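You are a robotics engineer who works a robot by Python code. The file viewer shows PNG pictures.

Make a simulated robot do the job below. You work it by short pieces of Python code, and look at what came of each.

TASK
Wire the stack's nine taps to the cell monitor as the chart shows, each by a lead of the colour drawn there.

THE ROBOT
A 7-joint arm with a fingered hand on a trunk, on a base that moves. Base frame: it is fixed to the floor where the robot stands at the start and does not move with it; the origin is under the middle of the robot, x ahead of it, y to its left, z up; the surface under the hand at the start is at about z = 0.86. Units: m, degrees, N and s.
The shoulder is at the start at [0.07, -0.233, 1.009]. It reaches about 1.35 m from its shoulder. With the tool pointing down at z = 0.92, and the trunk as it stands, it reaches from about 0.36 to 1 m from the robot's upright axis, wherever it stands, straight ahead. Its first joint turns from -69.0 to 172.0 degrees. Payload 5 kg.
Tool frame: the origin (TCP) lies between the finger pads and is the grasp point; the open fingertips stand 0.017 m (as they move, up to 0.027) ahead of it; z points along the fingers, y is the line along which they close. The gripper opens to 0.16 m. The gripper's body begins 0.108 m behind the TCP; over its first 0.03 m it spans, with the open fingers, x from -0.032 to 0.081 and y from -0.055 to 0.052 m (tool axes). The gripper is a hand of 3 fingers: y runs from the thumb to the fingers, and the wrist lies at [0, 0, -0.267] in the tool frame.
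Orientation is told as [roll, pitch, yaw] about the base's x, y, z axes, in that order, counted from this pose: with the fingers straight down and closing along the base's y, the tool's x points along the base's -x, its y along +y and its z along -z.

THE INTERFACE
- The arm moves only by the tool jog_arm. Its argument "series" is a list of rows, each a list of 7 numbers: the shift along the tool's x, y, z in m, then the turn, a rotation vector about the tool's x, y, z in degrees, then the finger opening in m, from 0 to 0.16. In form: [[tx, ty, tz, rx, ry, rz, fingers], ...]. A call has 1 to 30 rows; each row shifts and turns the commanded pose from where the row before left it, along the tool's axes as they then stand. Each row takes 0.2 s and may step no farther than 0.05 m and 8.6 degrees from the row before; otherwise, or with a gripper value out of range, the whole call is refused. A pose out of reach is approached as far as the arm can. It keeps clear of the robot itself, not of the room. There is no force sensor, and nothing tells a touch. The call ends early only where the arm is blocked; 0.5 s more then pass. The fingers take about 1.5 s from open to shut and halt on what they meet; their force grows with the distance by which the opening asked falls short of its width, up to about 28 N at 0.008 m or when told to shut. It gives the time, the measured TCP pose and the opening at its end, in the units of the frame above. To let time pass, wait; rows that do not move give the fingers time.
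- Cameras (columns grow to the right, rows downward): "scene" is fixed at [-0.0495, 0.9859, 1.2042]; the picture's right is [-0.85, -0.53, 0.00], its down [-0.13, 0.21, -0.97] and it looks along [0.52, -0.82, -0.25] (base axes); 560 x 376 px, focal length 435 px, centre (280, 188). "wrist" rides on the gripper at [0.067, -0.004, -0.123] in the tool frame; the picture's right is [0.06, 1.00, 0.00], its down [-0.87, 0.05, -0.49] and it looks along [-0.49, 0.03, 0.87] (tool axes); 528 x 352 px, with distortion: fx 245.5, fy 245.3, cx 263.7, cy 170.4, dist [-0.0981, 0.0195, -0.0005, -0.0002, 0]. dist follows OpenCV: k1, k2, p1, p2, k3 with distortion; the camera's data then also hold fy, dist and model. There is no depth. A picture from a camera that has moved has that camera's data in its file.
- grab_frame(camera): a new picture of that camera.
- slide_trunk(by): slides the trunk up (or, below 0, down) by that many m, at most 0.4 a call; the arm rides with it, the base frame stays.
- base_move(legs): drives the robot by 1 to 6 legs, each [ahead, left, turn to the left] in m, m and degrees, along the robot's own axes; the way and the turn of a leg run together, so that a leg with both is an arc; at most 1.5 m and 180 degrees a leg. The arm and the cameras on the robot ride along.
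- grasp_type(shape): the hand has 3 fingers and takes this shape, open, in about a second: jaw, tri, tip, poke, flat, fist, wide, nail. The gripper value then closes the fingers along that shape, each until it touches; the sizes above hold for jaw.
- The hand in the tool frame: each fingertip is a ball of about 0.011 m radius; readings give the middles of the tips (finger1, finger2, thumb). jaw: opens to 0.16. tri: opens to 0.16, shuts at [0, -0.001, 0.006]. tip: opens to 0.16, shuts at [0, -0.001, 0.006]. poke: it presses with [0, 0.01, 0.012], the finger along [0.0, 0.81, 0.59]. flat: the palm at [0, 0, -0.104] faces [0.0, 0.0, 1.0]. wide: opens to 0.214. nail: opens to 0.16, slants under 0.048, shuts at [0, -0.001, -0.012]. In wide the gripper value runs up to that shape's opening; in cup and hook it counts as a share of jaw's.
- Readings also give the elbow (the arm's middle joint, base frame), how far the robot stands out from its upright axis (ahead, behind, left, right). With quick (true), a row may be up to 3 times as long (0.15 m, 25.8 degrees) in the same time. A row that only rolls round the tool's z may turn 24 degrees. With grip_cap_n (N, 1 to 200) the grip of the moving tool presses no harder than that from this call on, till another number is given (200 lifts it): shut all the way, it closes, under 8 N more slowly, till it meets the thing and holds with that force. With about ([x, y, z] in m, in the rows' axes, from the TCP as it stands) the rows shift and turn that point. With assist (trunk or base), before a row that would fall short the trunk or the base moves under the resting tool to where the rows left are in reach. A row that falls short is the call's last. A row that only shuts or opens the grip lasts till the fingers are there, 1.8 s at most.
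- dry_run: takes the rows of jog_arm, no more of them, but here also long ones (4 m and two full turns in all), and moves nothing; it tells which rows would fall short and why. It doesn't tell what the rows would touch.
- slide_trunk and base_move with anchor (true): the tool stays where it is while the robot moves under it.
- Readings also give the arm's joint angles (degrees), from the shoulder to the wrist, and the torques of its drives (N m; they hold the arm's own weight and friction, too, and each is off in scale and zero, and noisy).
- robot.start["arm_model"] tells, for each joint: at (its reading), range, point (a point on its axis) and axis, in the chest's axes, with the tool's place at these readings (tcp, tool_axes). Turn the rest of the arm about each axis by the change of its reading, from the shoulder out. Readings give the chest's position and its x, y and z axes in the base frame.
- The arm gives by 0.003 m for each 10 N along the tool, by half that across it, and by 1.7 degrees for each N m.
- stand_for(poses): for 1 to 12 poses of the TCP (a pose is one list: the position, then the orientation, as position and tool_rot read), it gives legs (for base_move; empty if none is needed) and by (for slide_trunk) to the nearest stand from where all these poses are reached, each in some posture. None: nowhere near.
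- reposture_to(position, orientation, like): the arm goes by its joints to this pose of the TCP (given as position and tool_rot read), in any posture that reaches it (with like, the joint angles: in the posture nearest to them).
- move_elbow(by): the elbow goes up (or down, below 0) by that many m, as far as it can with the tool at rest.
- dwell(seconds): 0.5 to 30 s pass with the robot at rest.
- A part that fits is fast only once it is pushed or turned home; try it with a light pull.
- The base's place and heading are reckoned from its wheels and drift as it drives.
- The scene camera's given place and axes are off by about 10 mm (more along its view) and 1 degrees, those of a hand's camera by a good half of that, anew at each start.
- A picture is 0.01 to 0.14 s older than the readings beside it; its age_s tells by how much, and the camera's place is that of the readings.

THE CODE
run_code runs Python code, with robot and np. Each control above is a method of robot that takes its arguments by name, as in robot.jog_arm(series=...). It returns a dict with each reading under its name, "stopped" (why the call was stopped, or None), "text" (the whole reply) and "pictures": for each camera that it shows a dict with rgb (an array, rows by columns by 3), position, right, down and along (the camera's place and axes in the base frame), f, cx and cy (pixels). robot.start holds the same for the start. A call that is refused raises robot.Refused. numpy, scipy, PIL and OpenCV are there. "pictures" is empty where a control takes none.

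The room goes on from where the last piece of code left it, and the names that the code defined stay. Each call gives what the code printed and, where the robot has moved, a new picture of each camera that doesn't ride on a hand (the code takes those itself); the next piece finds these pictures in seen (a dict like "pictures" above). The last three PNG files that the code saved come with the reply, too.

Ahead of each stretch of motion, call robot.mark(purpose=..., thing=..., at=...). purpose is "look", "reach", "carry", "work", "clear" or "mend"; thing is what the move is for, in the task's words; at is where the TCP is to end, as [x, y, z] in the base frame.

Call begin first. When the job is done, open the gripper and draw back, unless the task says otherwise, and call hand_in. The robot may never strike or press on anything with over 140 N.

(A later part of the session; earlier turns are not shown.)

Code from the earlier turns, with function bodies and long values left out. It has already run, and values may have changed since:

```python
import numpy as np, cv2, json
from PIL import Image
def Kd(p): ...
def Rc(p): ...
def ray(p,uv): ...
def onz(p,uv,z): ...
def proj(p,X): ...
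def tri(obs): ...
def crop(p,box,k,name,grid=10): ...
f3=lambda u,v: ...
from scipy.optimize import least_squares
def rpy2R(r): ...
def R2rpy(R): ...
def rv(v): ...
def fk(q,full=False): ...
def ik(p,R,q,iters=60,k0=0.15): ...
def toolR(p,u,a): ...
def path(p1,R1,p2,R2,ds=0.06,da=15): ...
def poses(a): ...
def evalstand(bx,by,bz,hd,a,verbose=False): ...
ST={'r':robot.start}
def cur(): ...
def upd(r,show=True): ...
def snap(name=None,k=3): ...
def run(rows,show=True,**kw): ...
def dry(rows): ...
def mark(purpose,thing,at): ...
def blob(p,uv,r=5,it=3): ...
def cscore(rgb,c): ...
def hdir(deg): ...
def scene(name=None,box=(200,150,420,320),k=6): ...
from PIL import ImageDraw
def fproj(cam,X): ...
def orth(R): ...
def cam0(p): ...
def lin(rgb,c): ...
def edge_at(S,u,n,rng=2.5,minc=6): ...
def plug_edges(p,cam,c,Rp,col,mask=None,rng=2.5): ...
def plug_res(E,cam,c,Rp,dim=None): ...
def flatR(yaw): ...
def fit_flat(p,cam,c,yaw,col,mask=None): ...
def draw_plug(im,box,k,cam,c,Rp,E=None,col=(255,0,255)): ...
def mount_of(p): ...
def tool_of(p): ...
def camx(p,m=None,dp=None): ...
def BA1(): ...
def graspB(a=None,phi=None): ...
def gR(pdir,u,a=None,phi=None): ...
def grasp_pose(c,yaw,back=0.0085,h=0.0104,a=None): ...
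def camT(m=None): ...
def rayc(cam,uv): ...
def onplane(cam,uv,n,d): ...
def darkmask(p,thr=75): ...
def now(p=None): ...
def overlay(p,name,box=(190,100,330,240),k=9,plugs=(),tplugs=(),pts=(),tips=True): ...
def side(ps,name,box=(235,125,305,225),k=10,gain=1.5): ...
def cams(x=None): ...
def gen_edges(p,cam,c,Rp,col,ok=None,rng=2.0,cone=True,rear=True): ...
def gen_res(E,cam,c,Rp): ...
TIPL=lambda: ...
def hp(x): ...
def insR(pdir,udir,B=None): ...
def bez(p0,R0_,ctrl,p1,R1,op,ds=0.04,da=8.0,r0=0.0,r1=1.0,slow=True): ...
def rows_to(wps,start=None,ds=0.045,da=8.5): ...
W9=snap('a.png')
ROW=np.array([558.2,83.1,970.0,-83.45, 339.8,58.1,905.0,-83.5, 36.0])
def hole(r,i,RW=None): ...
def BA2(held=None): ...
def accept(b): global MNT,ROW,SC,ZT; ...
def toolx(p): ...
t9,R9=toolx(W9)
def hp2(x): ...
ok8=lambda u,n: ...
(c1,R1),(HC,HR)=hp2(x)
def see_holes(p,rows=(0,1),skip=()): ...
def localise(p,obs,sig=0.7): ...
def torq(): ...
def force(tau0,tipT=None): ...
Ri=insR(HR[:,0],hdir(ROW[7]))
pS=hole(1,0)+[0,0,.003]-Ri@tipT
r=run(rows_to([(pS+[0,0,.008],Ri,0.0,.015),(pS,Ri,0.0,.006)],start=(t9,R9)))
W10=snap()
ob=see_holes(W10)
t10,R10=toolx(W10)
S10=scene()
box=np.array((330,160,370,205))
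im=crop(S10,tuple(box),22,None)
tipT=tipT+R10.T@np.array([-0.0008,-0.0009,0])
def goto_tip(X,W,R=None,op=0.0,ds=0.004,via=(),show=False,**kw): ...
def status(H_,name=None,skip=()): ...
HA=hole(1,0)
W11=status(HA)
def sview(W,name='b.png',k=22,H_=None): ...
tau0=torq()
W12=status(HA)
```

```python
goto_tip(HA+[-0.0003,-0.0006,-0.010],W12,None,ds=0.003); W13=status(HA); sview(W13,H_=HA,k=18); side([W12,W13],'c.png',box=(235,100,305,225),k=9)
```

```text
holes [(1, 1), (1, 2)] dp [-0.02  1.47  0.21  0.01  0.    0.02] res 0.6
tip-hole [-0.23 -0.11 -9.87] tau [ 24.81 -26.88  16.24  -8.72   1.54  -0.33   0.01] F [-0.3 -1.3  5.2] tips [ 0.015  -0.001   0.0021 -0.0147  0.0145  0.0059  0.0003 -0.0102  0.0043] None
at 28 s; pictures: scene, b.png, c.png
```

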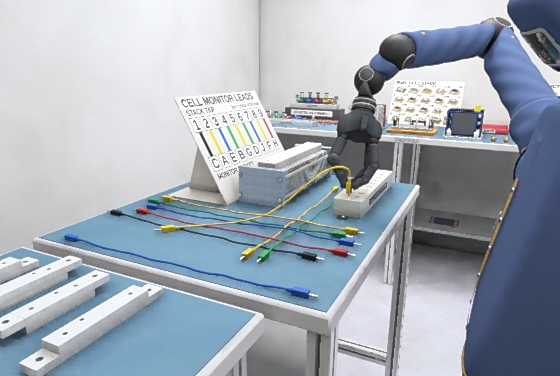

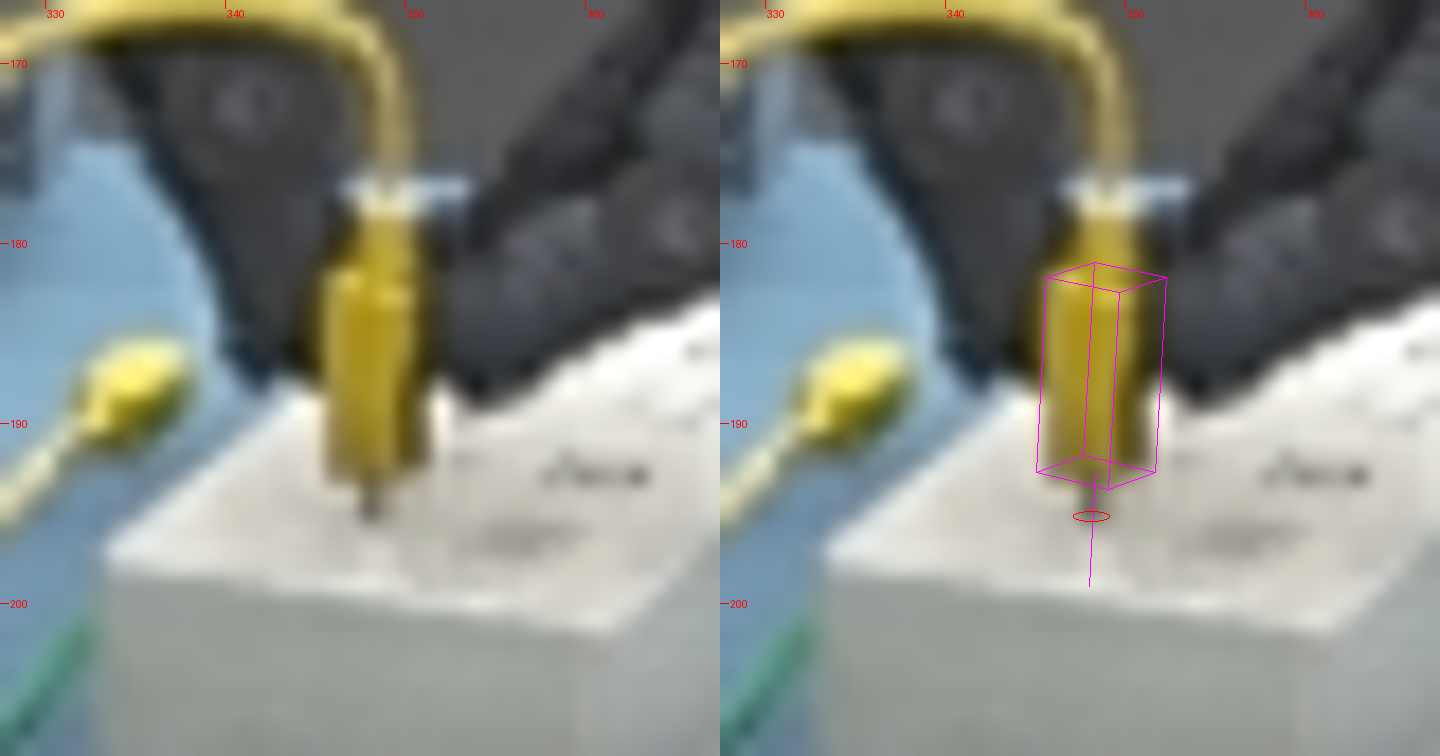

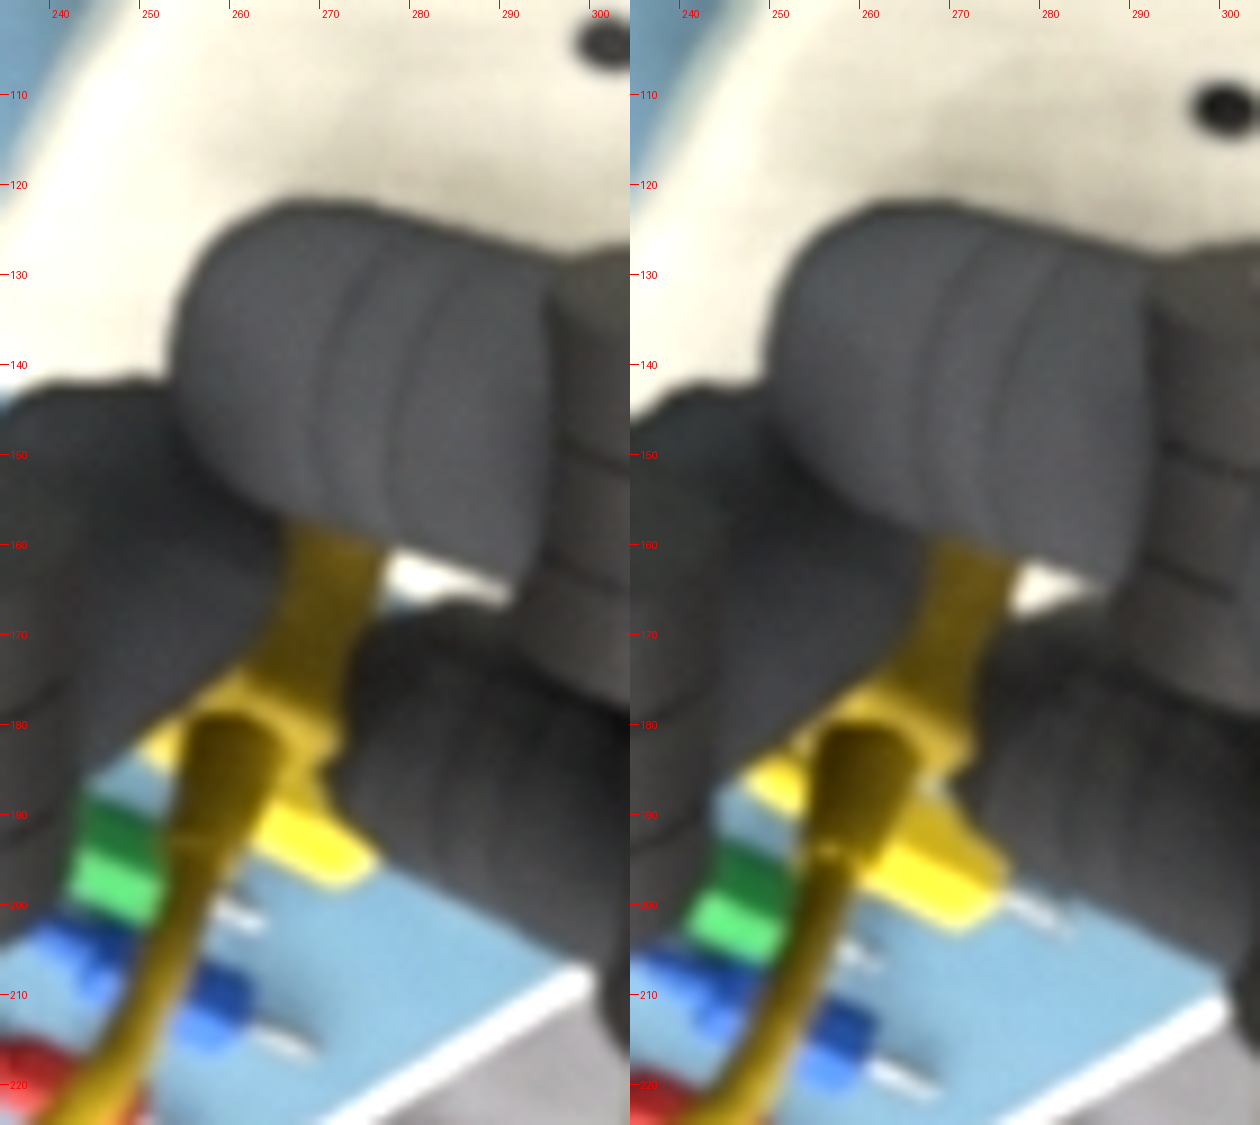

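```python
goto_tip(HA+[-0.0003,-0.0004,-0.018],W13,None,ds=0.003); W14=status(HA); sview(W14,H_=HA,k=18); side([W13,W14],'c.png',box=(235,100,305,225),k=9)
```

```text
holes [(1, 2)] dp [ 0.47  1.64  0.51  0.   -0.    0.  ] res 0.2
tip-hole [  0.13  -0.72 -15.49] tau [ 22.5  -26.95  13.73  -7.14   0.44  -0.78   0.08] F [-1.7 -1.2 12. ] tips [ 0.015  -0.001   0.0021 -0.0147  0.0145  0.0059  0.0003 -0.0102  0.0043] None
at 29 s; pictures: scene, b.png, c.png
```

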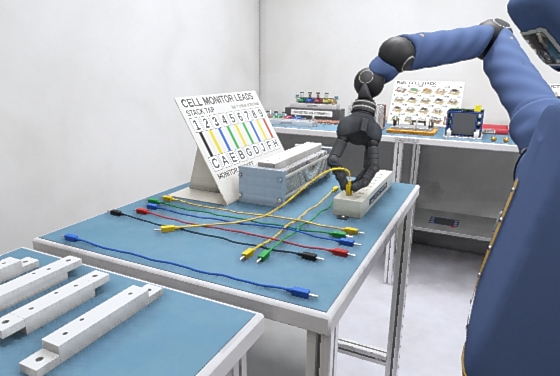

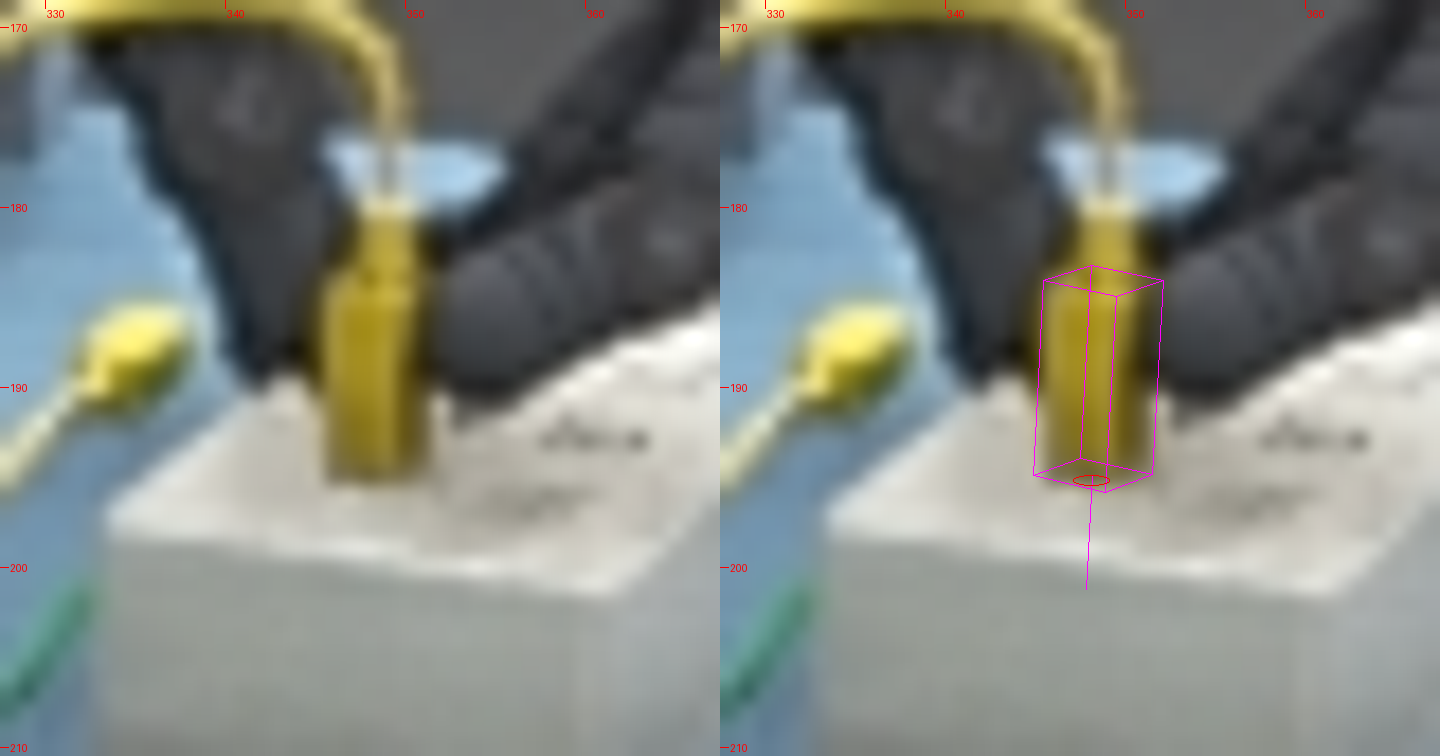

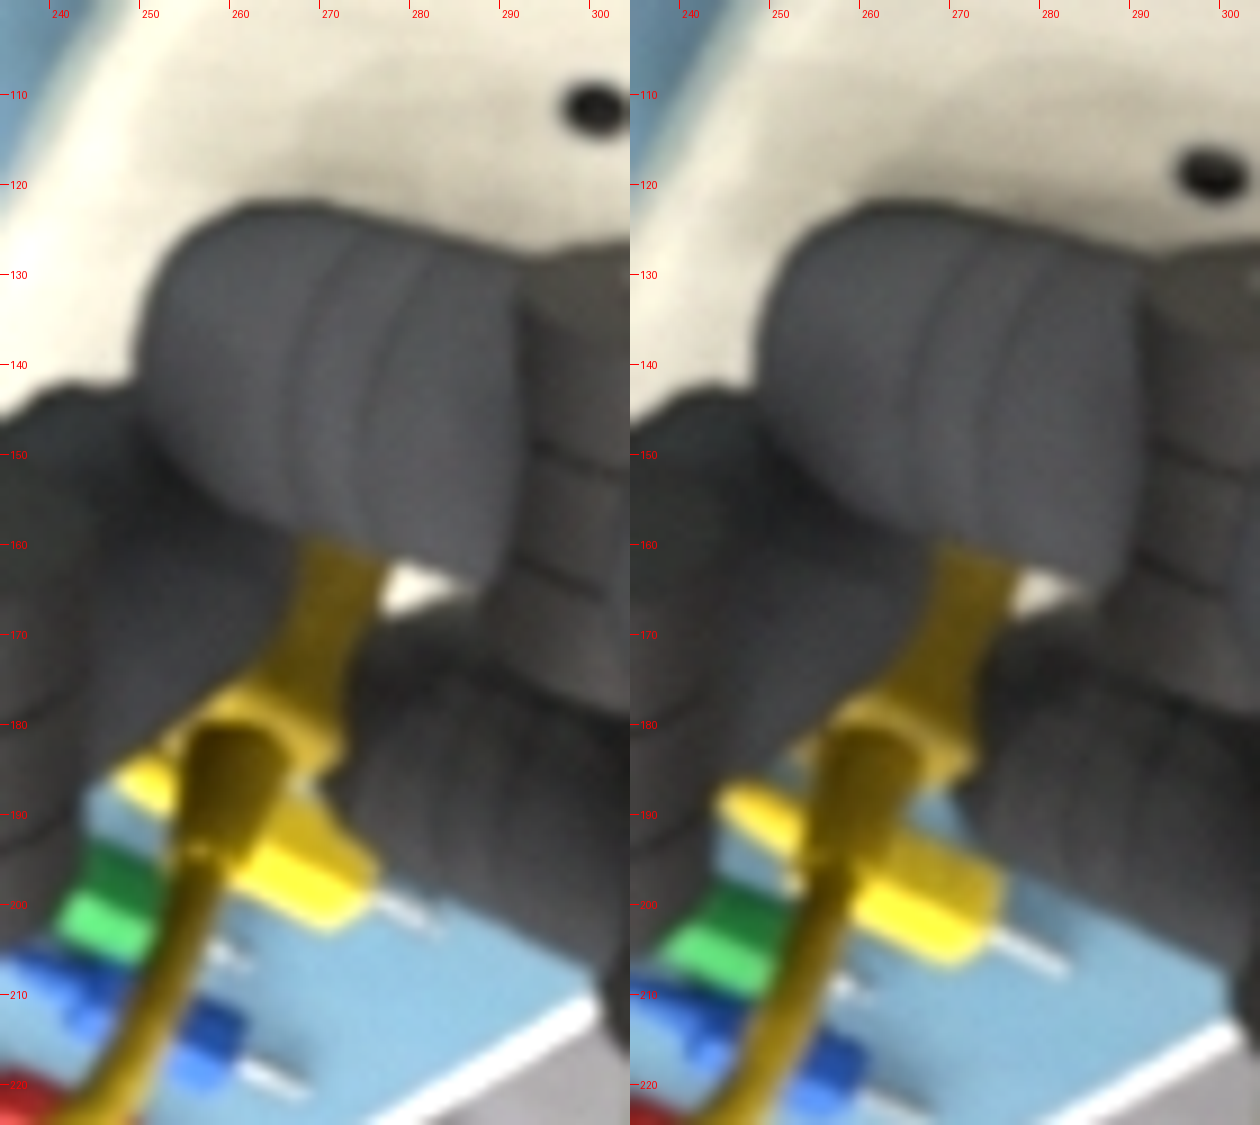

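```python
t,R=toolx(W14); run(rows_to([(t+[0,0,-0.002],R,0.0)],start=(t,R)),False); W15=status(HA); sview(W15,H_=HA,k=18); side([W14,W15],'c.png',box=(235,100,315,225),k=9)
for W in (W12,W13,W14,W15): print(blob(W,fproj(camx(W),hole(1,1))[0],5),blob(W,fproj(camx(W),hole(1,2))[0],8))
```

```text
holes [(1, 2)] dp [ 0.68  0.71  0.03  0.   -0.    0.01] res 0.1
tip-hole [ -0.2   -0.41 -17.07] tau [ 21.78 -27.74  12.95  -7.27   0.14  -1.1   -0.03] F [-2.7 -1.3 14. ] tips [ 0.015  -0.001   0.0021 -0.0147  0.0145  0.0059  0.0003 -0.0102  0.0043] None
[302.3566 104.4278] [341.0507  58.6915]
[300.8223 111.7911] [340.7554  65.6586]
[299.251  119.2216] [339.993   73.2129]
[298.7113 120.114 ] [339.6922  73.9318]
at 30 s; pictures: scene, b.png, c.png
```

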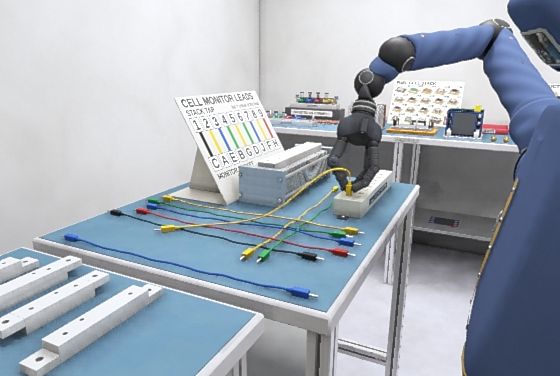

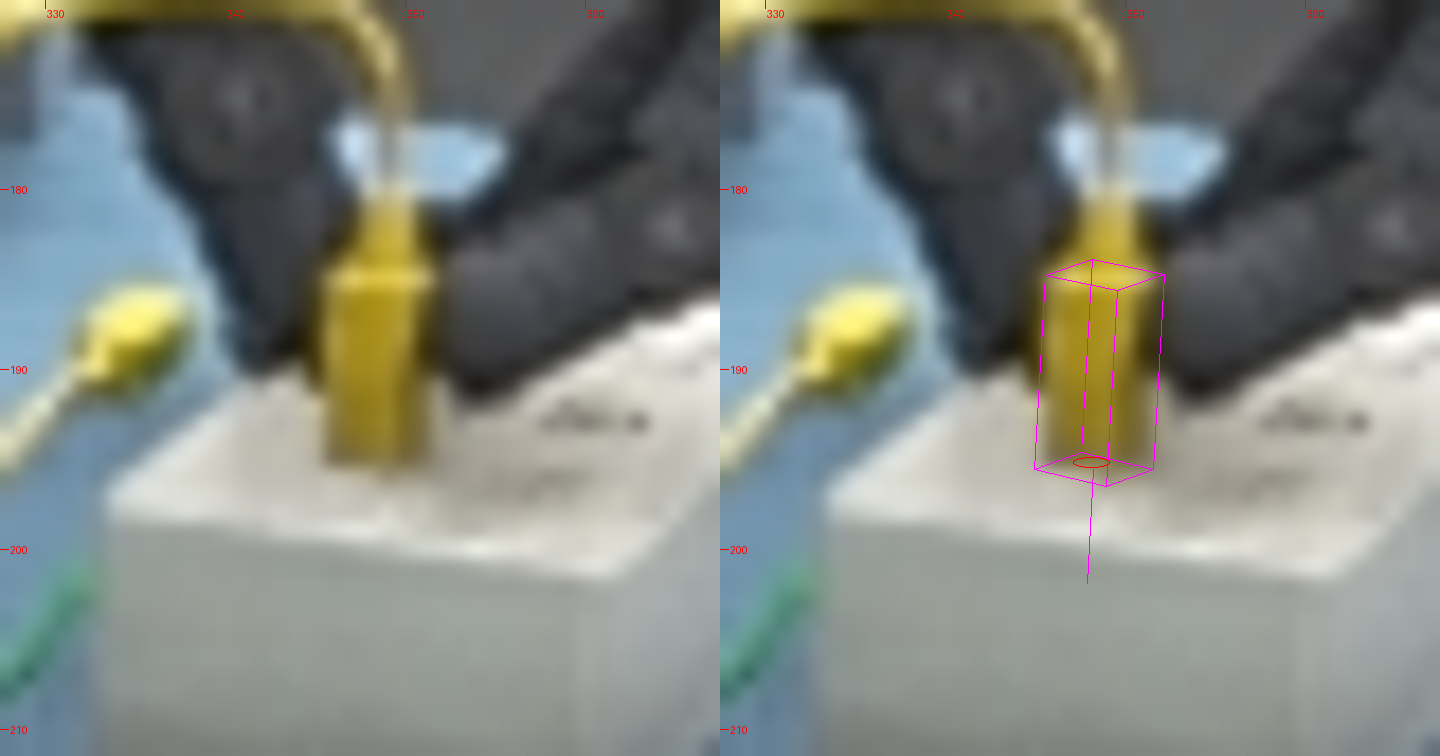

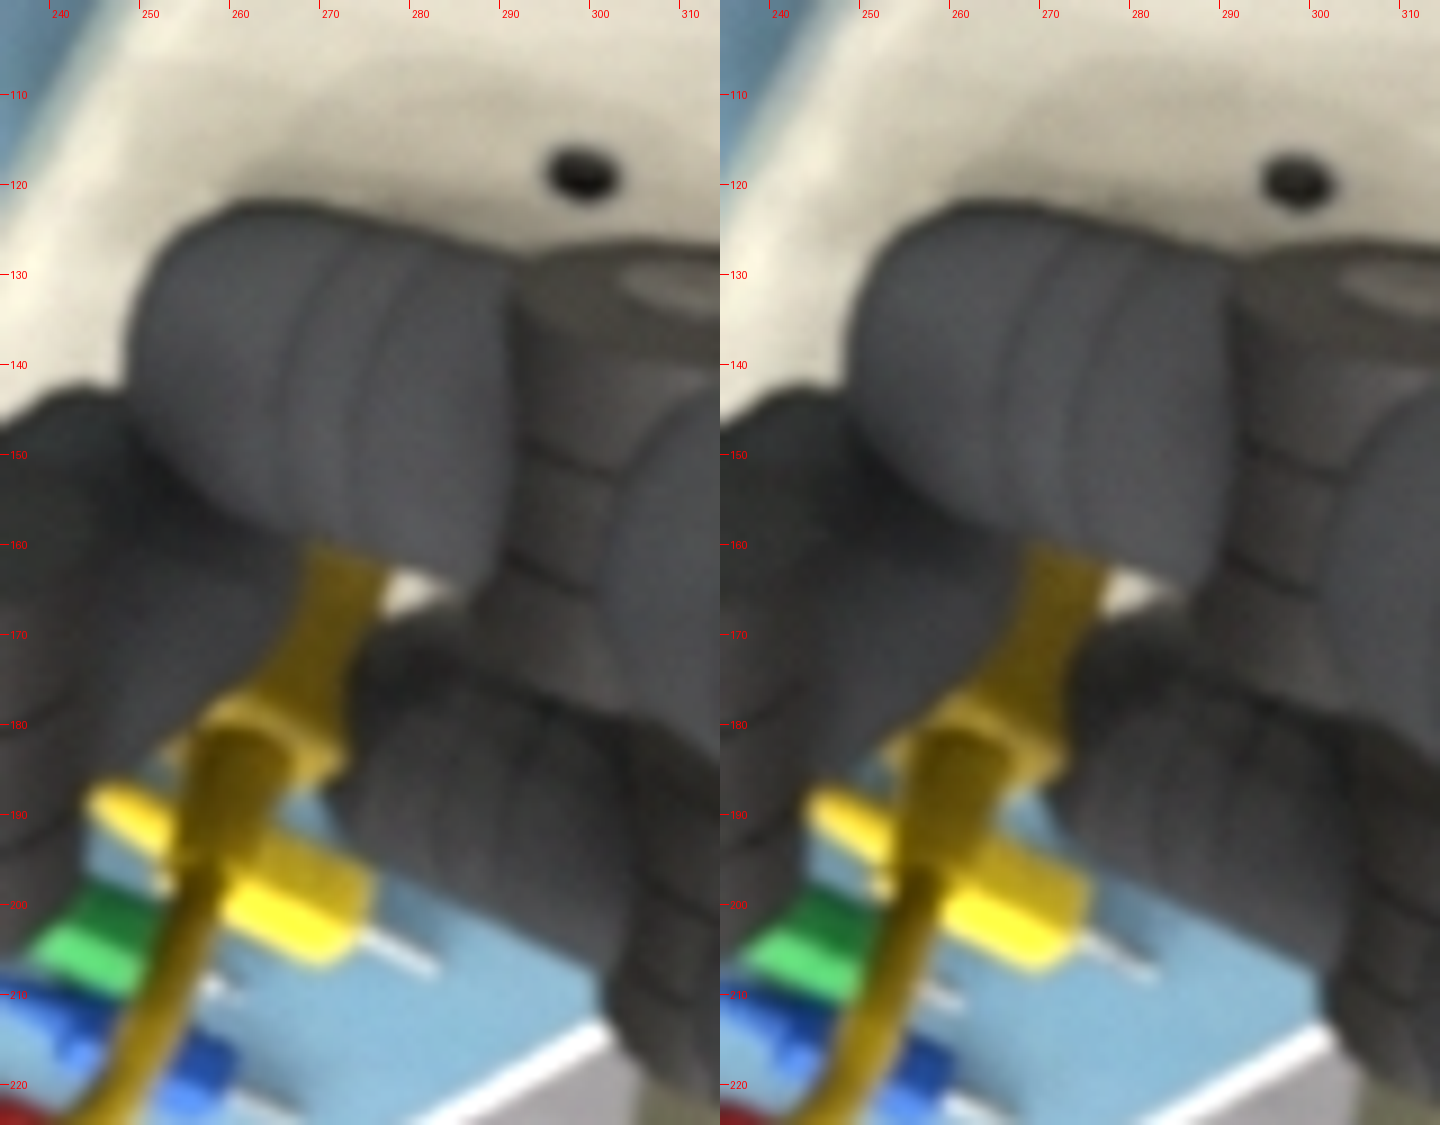

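```python
t,R=toolx(W15); run(rows_to([(t+[0,0,-0.0025],R,0.0)],start=(t,R)),False); W16=status(HA); sview(W16,H_=HA,k=18); side([W15,W16],'c.png',box=(235,100,315,225),k=9)
for W in (W15,W16): print(blob(W,fproj(camx(W),hole(1,1))[0],5),blob(W,fproj(camx(W),hole(1,2))[0],8))
```

```text
holes [(1, 2)] dp [ 0.    1.68  0.72 -0.    0.   -0.  ] res 0.2
tip-hole [  0.03  -0.58 -16.32] tau [ 19.7  -28.09  10.52  -6.13  -0.74  -1.17  -0.09] F [-2.9 -0.9 19. ] tips [ 0.015  -0.001   0.0021 -0.0147  0.0145  0.0059  0.0003 -0.0102  0.0043] None
[298.7113 120.114 ] [339.6922  73.9318]
[298.7551 120.3113] [339.9176  74.0272]
at 30 s; pictures: scene, b.png, c.png
```

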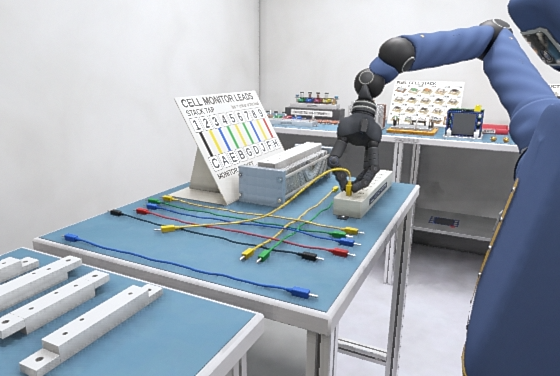

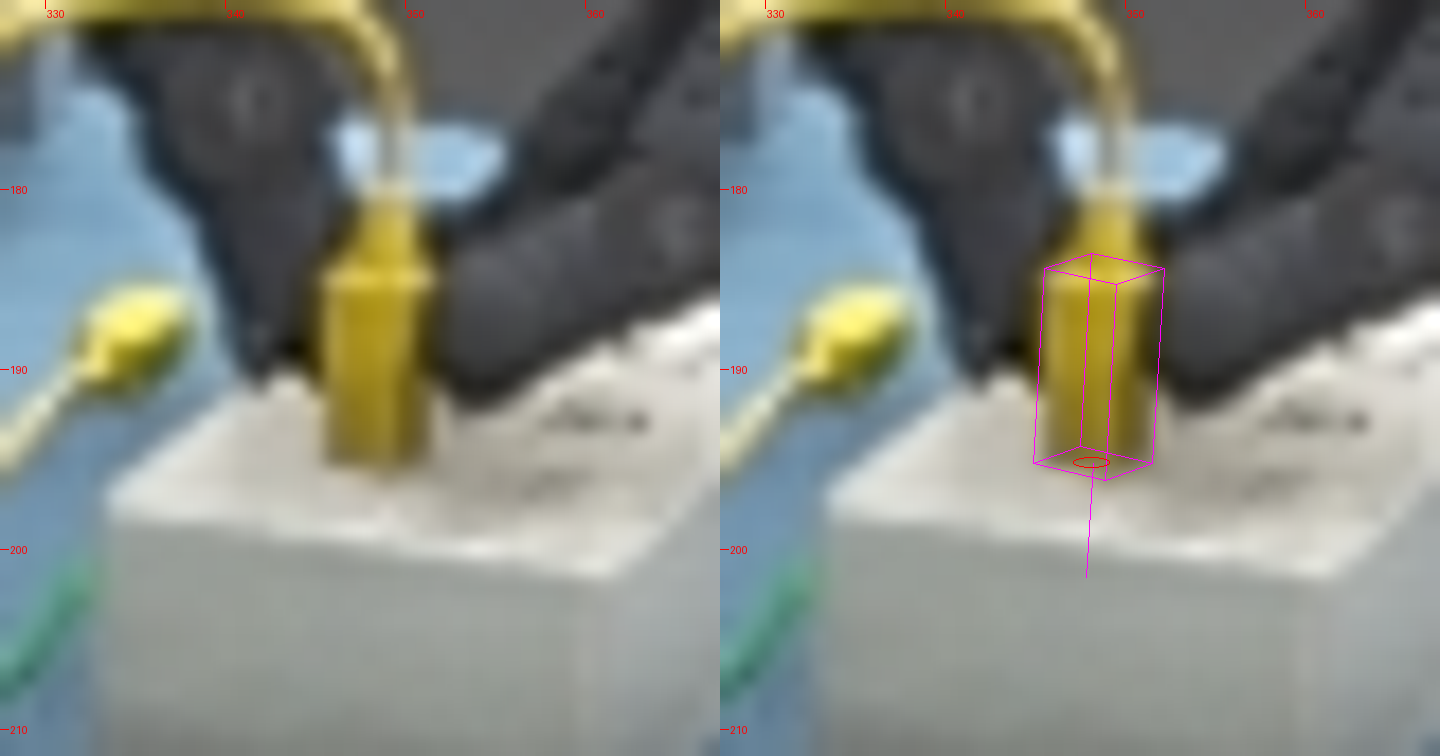

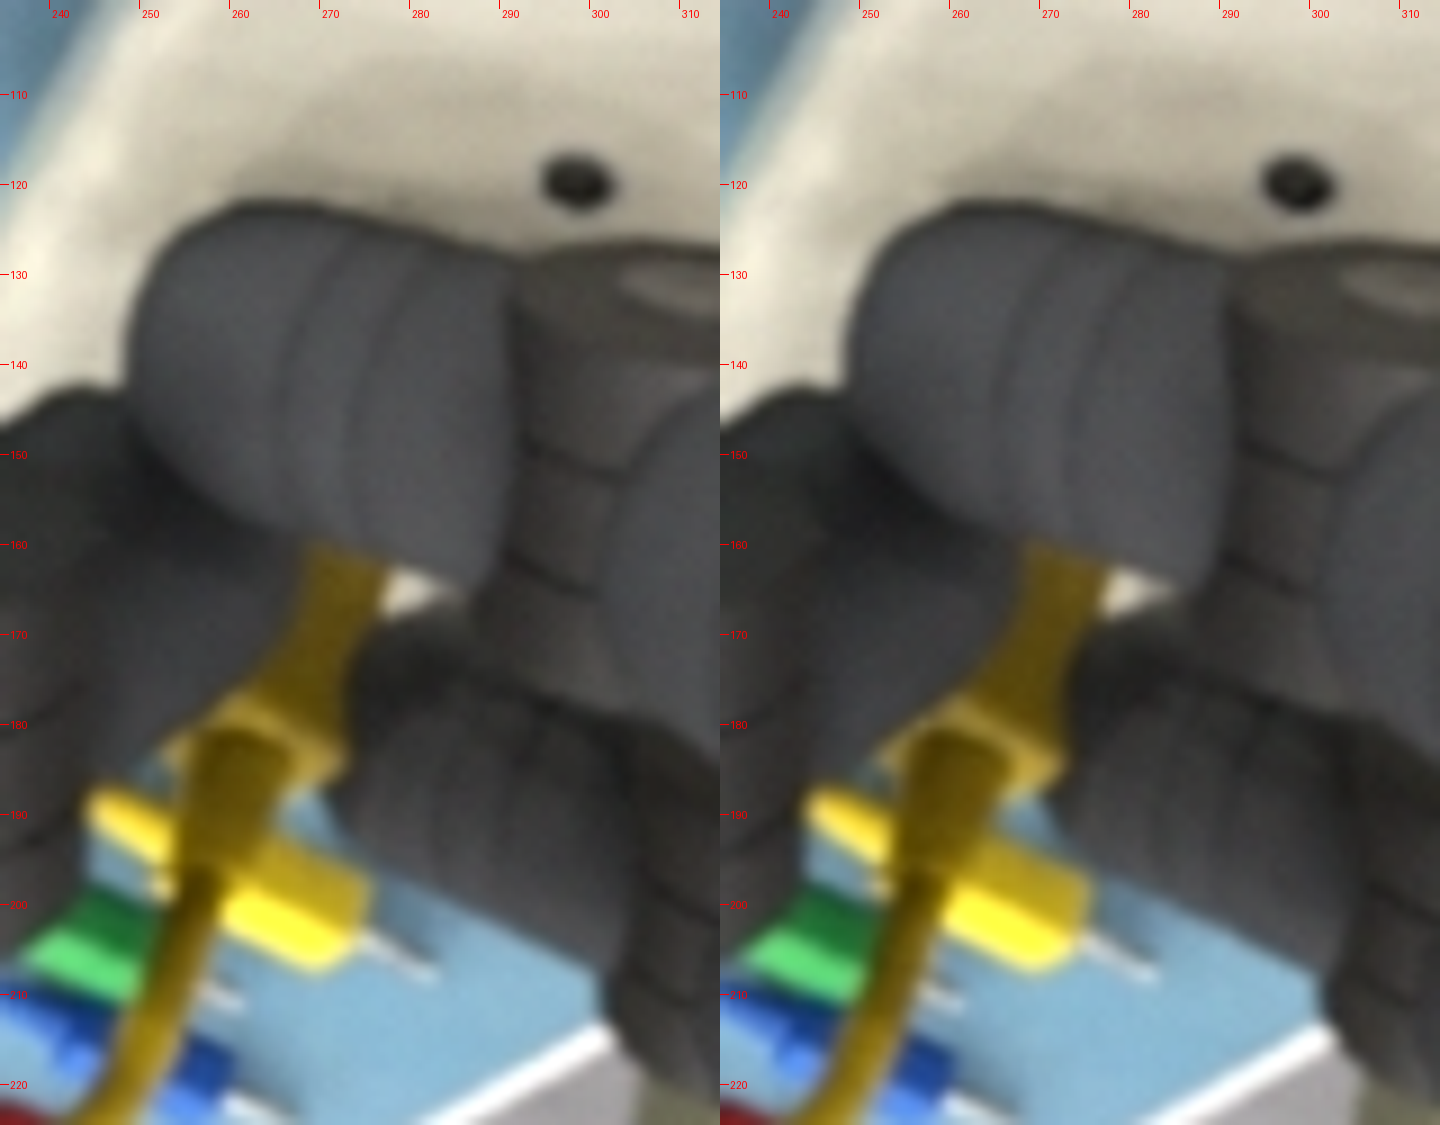

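```python
t,R=toolx(W16); run(rows_to([(t+[0,0,0.0105],R,0.0,0.004)],start=(t,R)),False); W17=status(HA); sview(W17,H_=HA,k=18); side([W16,W17],'c.png',box=(235,100,315,225),k=9)
for W in (W16,W17): print(blob(W,fproj(camx(W),hole(1,1))[0],5),blob(W,fproj(camx(W),hole(1,2))[0],8))
```

```text
holes [(1, 2)] dp [ 1.65  1.1  -0.2   0.01 -0.01  0.02] res 0.3
tip-hole [  0.15  -0.56 -14.99] tau [ 30.54 -23.81  22.67 -14.11   3.13  -0.93   0.07] F [-2.5 -0.  -8.7] tips [ 0.015  -0.001   0.0021 -0.0147  0.0145  0.0059  0.0003 -0.0102  0.0043] None
[298.7551 120.3113] [339.9176  74.0272]
[299.7197 118.5415] [340.4782  72.2637]
at 31 s; pictures: scene, b.png, c.png
```

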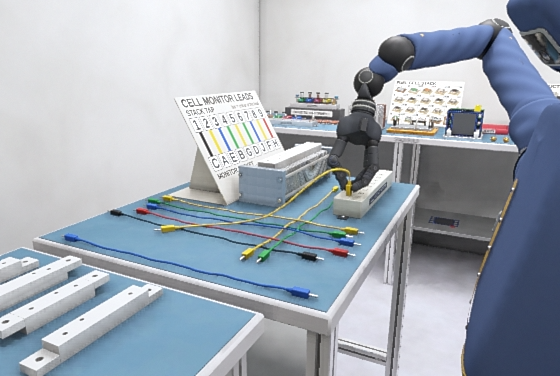

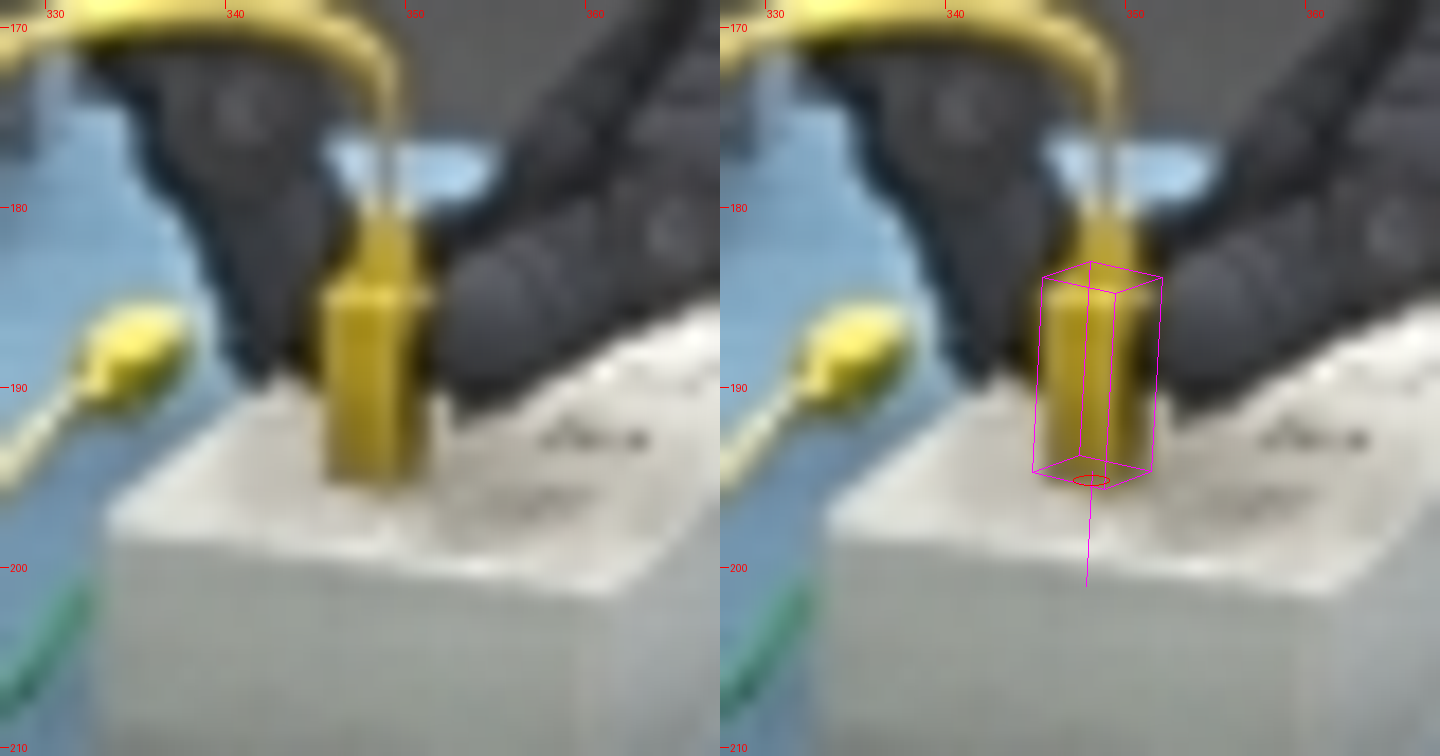

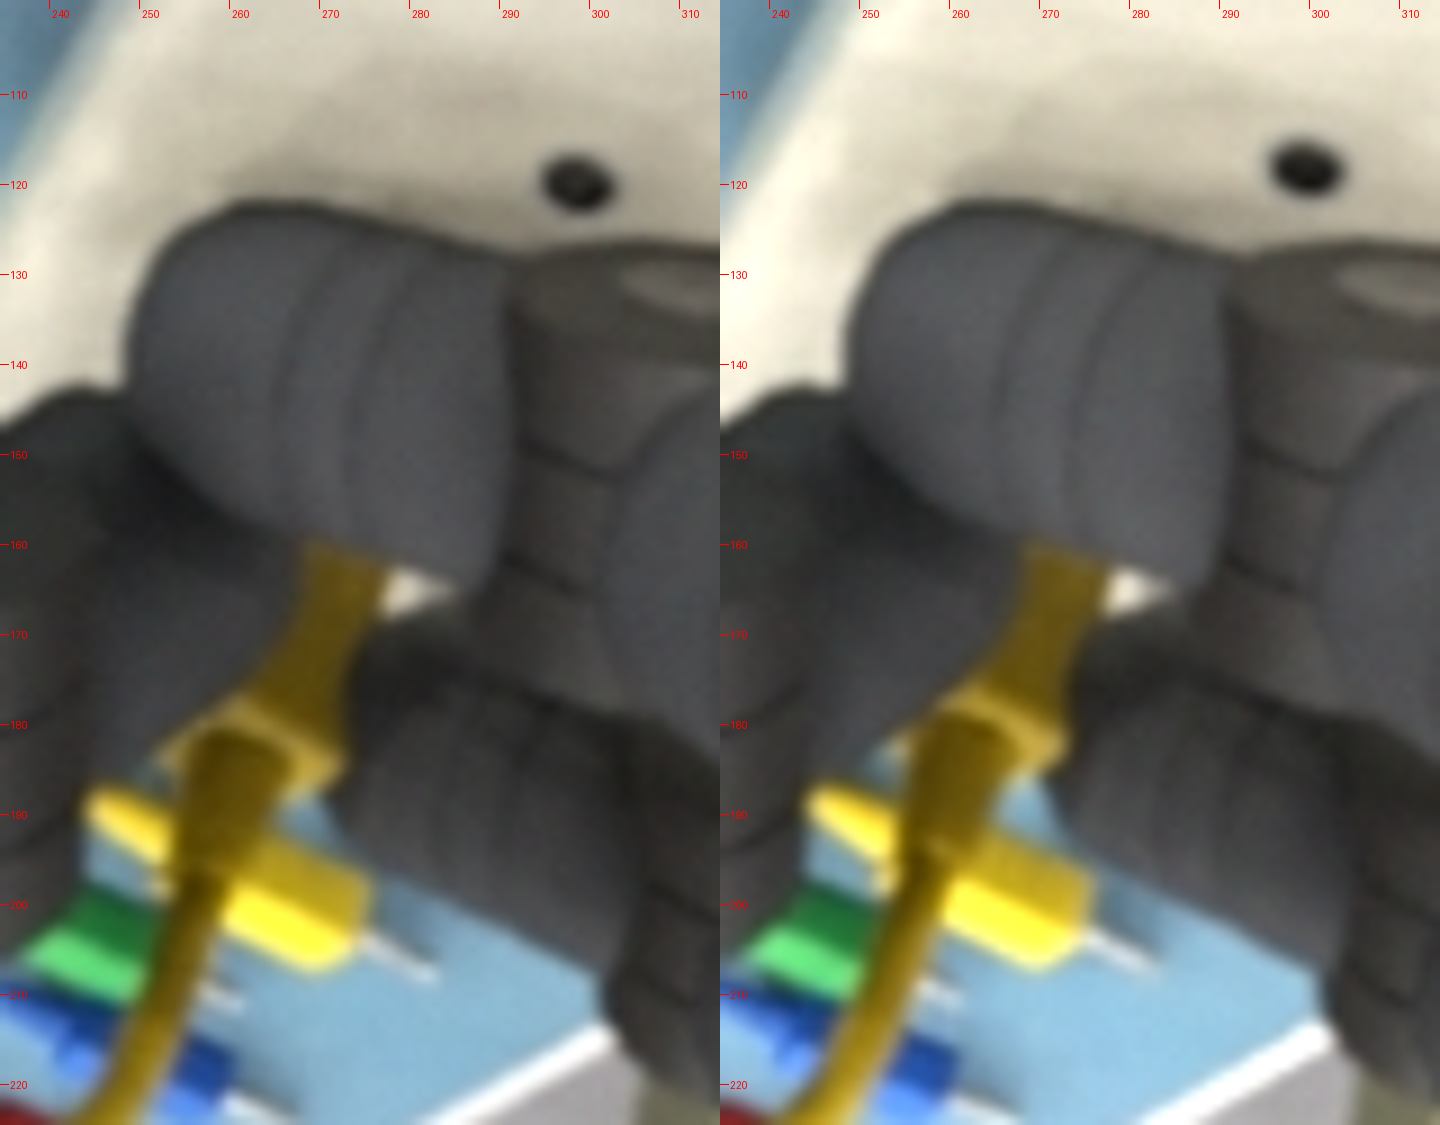

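```python
t,R=toolx(W17); mark('clear','yellow lead, plug in socket A',t+[0,-0.02,0.06])
r=run(rows_to([(t+[0,0,-0.003],R,0.0032,0.004),(t+[0,0,-0.003],R,0.0032)],start=(t,R))); W18=status(HA); side([W17,W18],'c.png',box=(235,100,315,225),k=9)
```

```text
t 32.3 stop None p [0.3468, 0.0446, 0.9275] rot [-13.0, -23.7, 125.1] op 0.0029 q [144.5, 53.0, -120.7, 137.1, -46.1, 35.3, -26.0]
holes [(1, 2)] dp [ 0.19  1.99  0.75  0.   -0.    0.  ] res 0.2
tip-hole [ -0.23  -0.03 -16.72] tau [ 25.06 -25.25  17.01  -9.16   1.7   -0.26   0.04] F [-0.2 -0.9  3.4] tips [ 0.0153  0.0008  0.0014 -0.0147  0.0156  0.0072  0.0001 -0.0121  0.0034] None
at 32 s; pictures: scene, c.png
```

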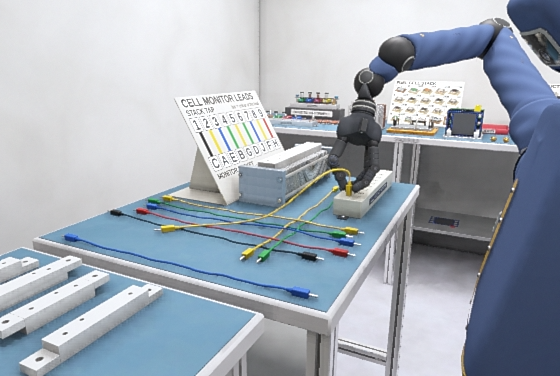

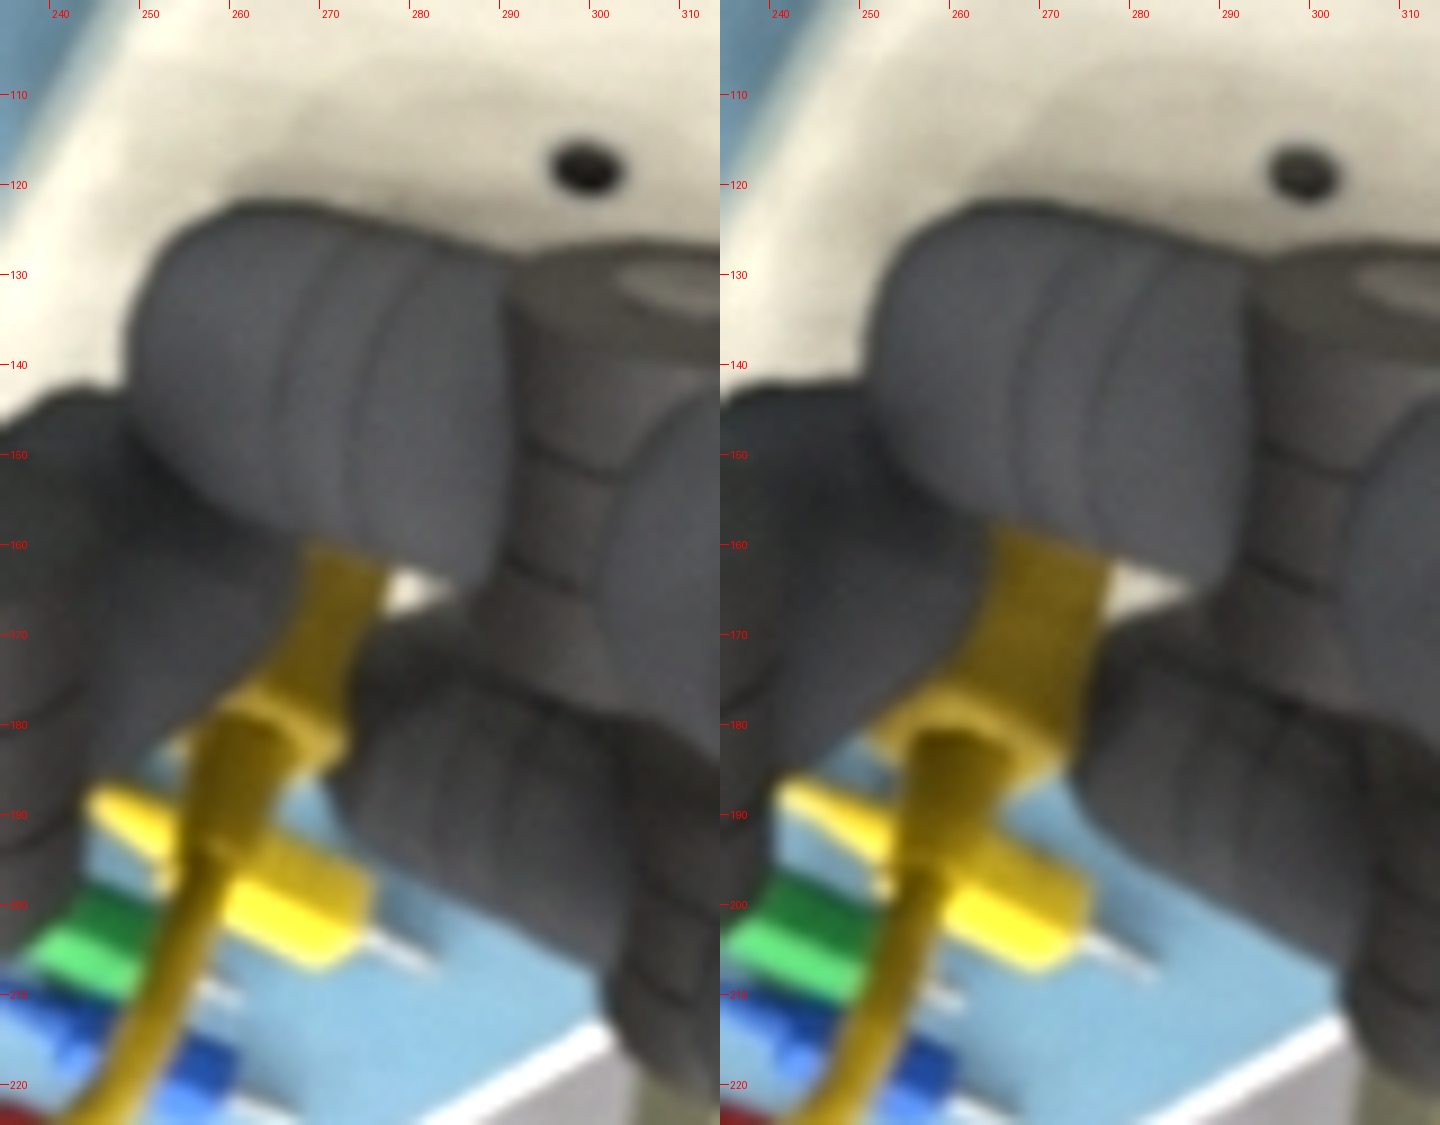

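```python
t,R=toolx(W18); ud=hdir(ROW[7])
wps=[(t,R,0.018)]+bez(t,R,[t+ud*0.015+[0,0,.008]],t+ud*0.03+[0,0,.09],R,0.018,ds=0.03)
r=run(rows_to(wps,start=(t,R)))
W19=snap('a.png'); S=scene('b.png',(40,130,420,320),4); crop(S,(310,150,400,220),14,'c.png')
```

```text
t 34.3 stop None p [0.3512, 0.013, 1.0177] rot [-13.0, -23.6, 125.1] op 0.0172 q [149.2, 55.6, -115.5, 131.7, -53.6, 46.5, -28.9]
at 34 s; pictures: scene, a.png, b.png, c.png
```

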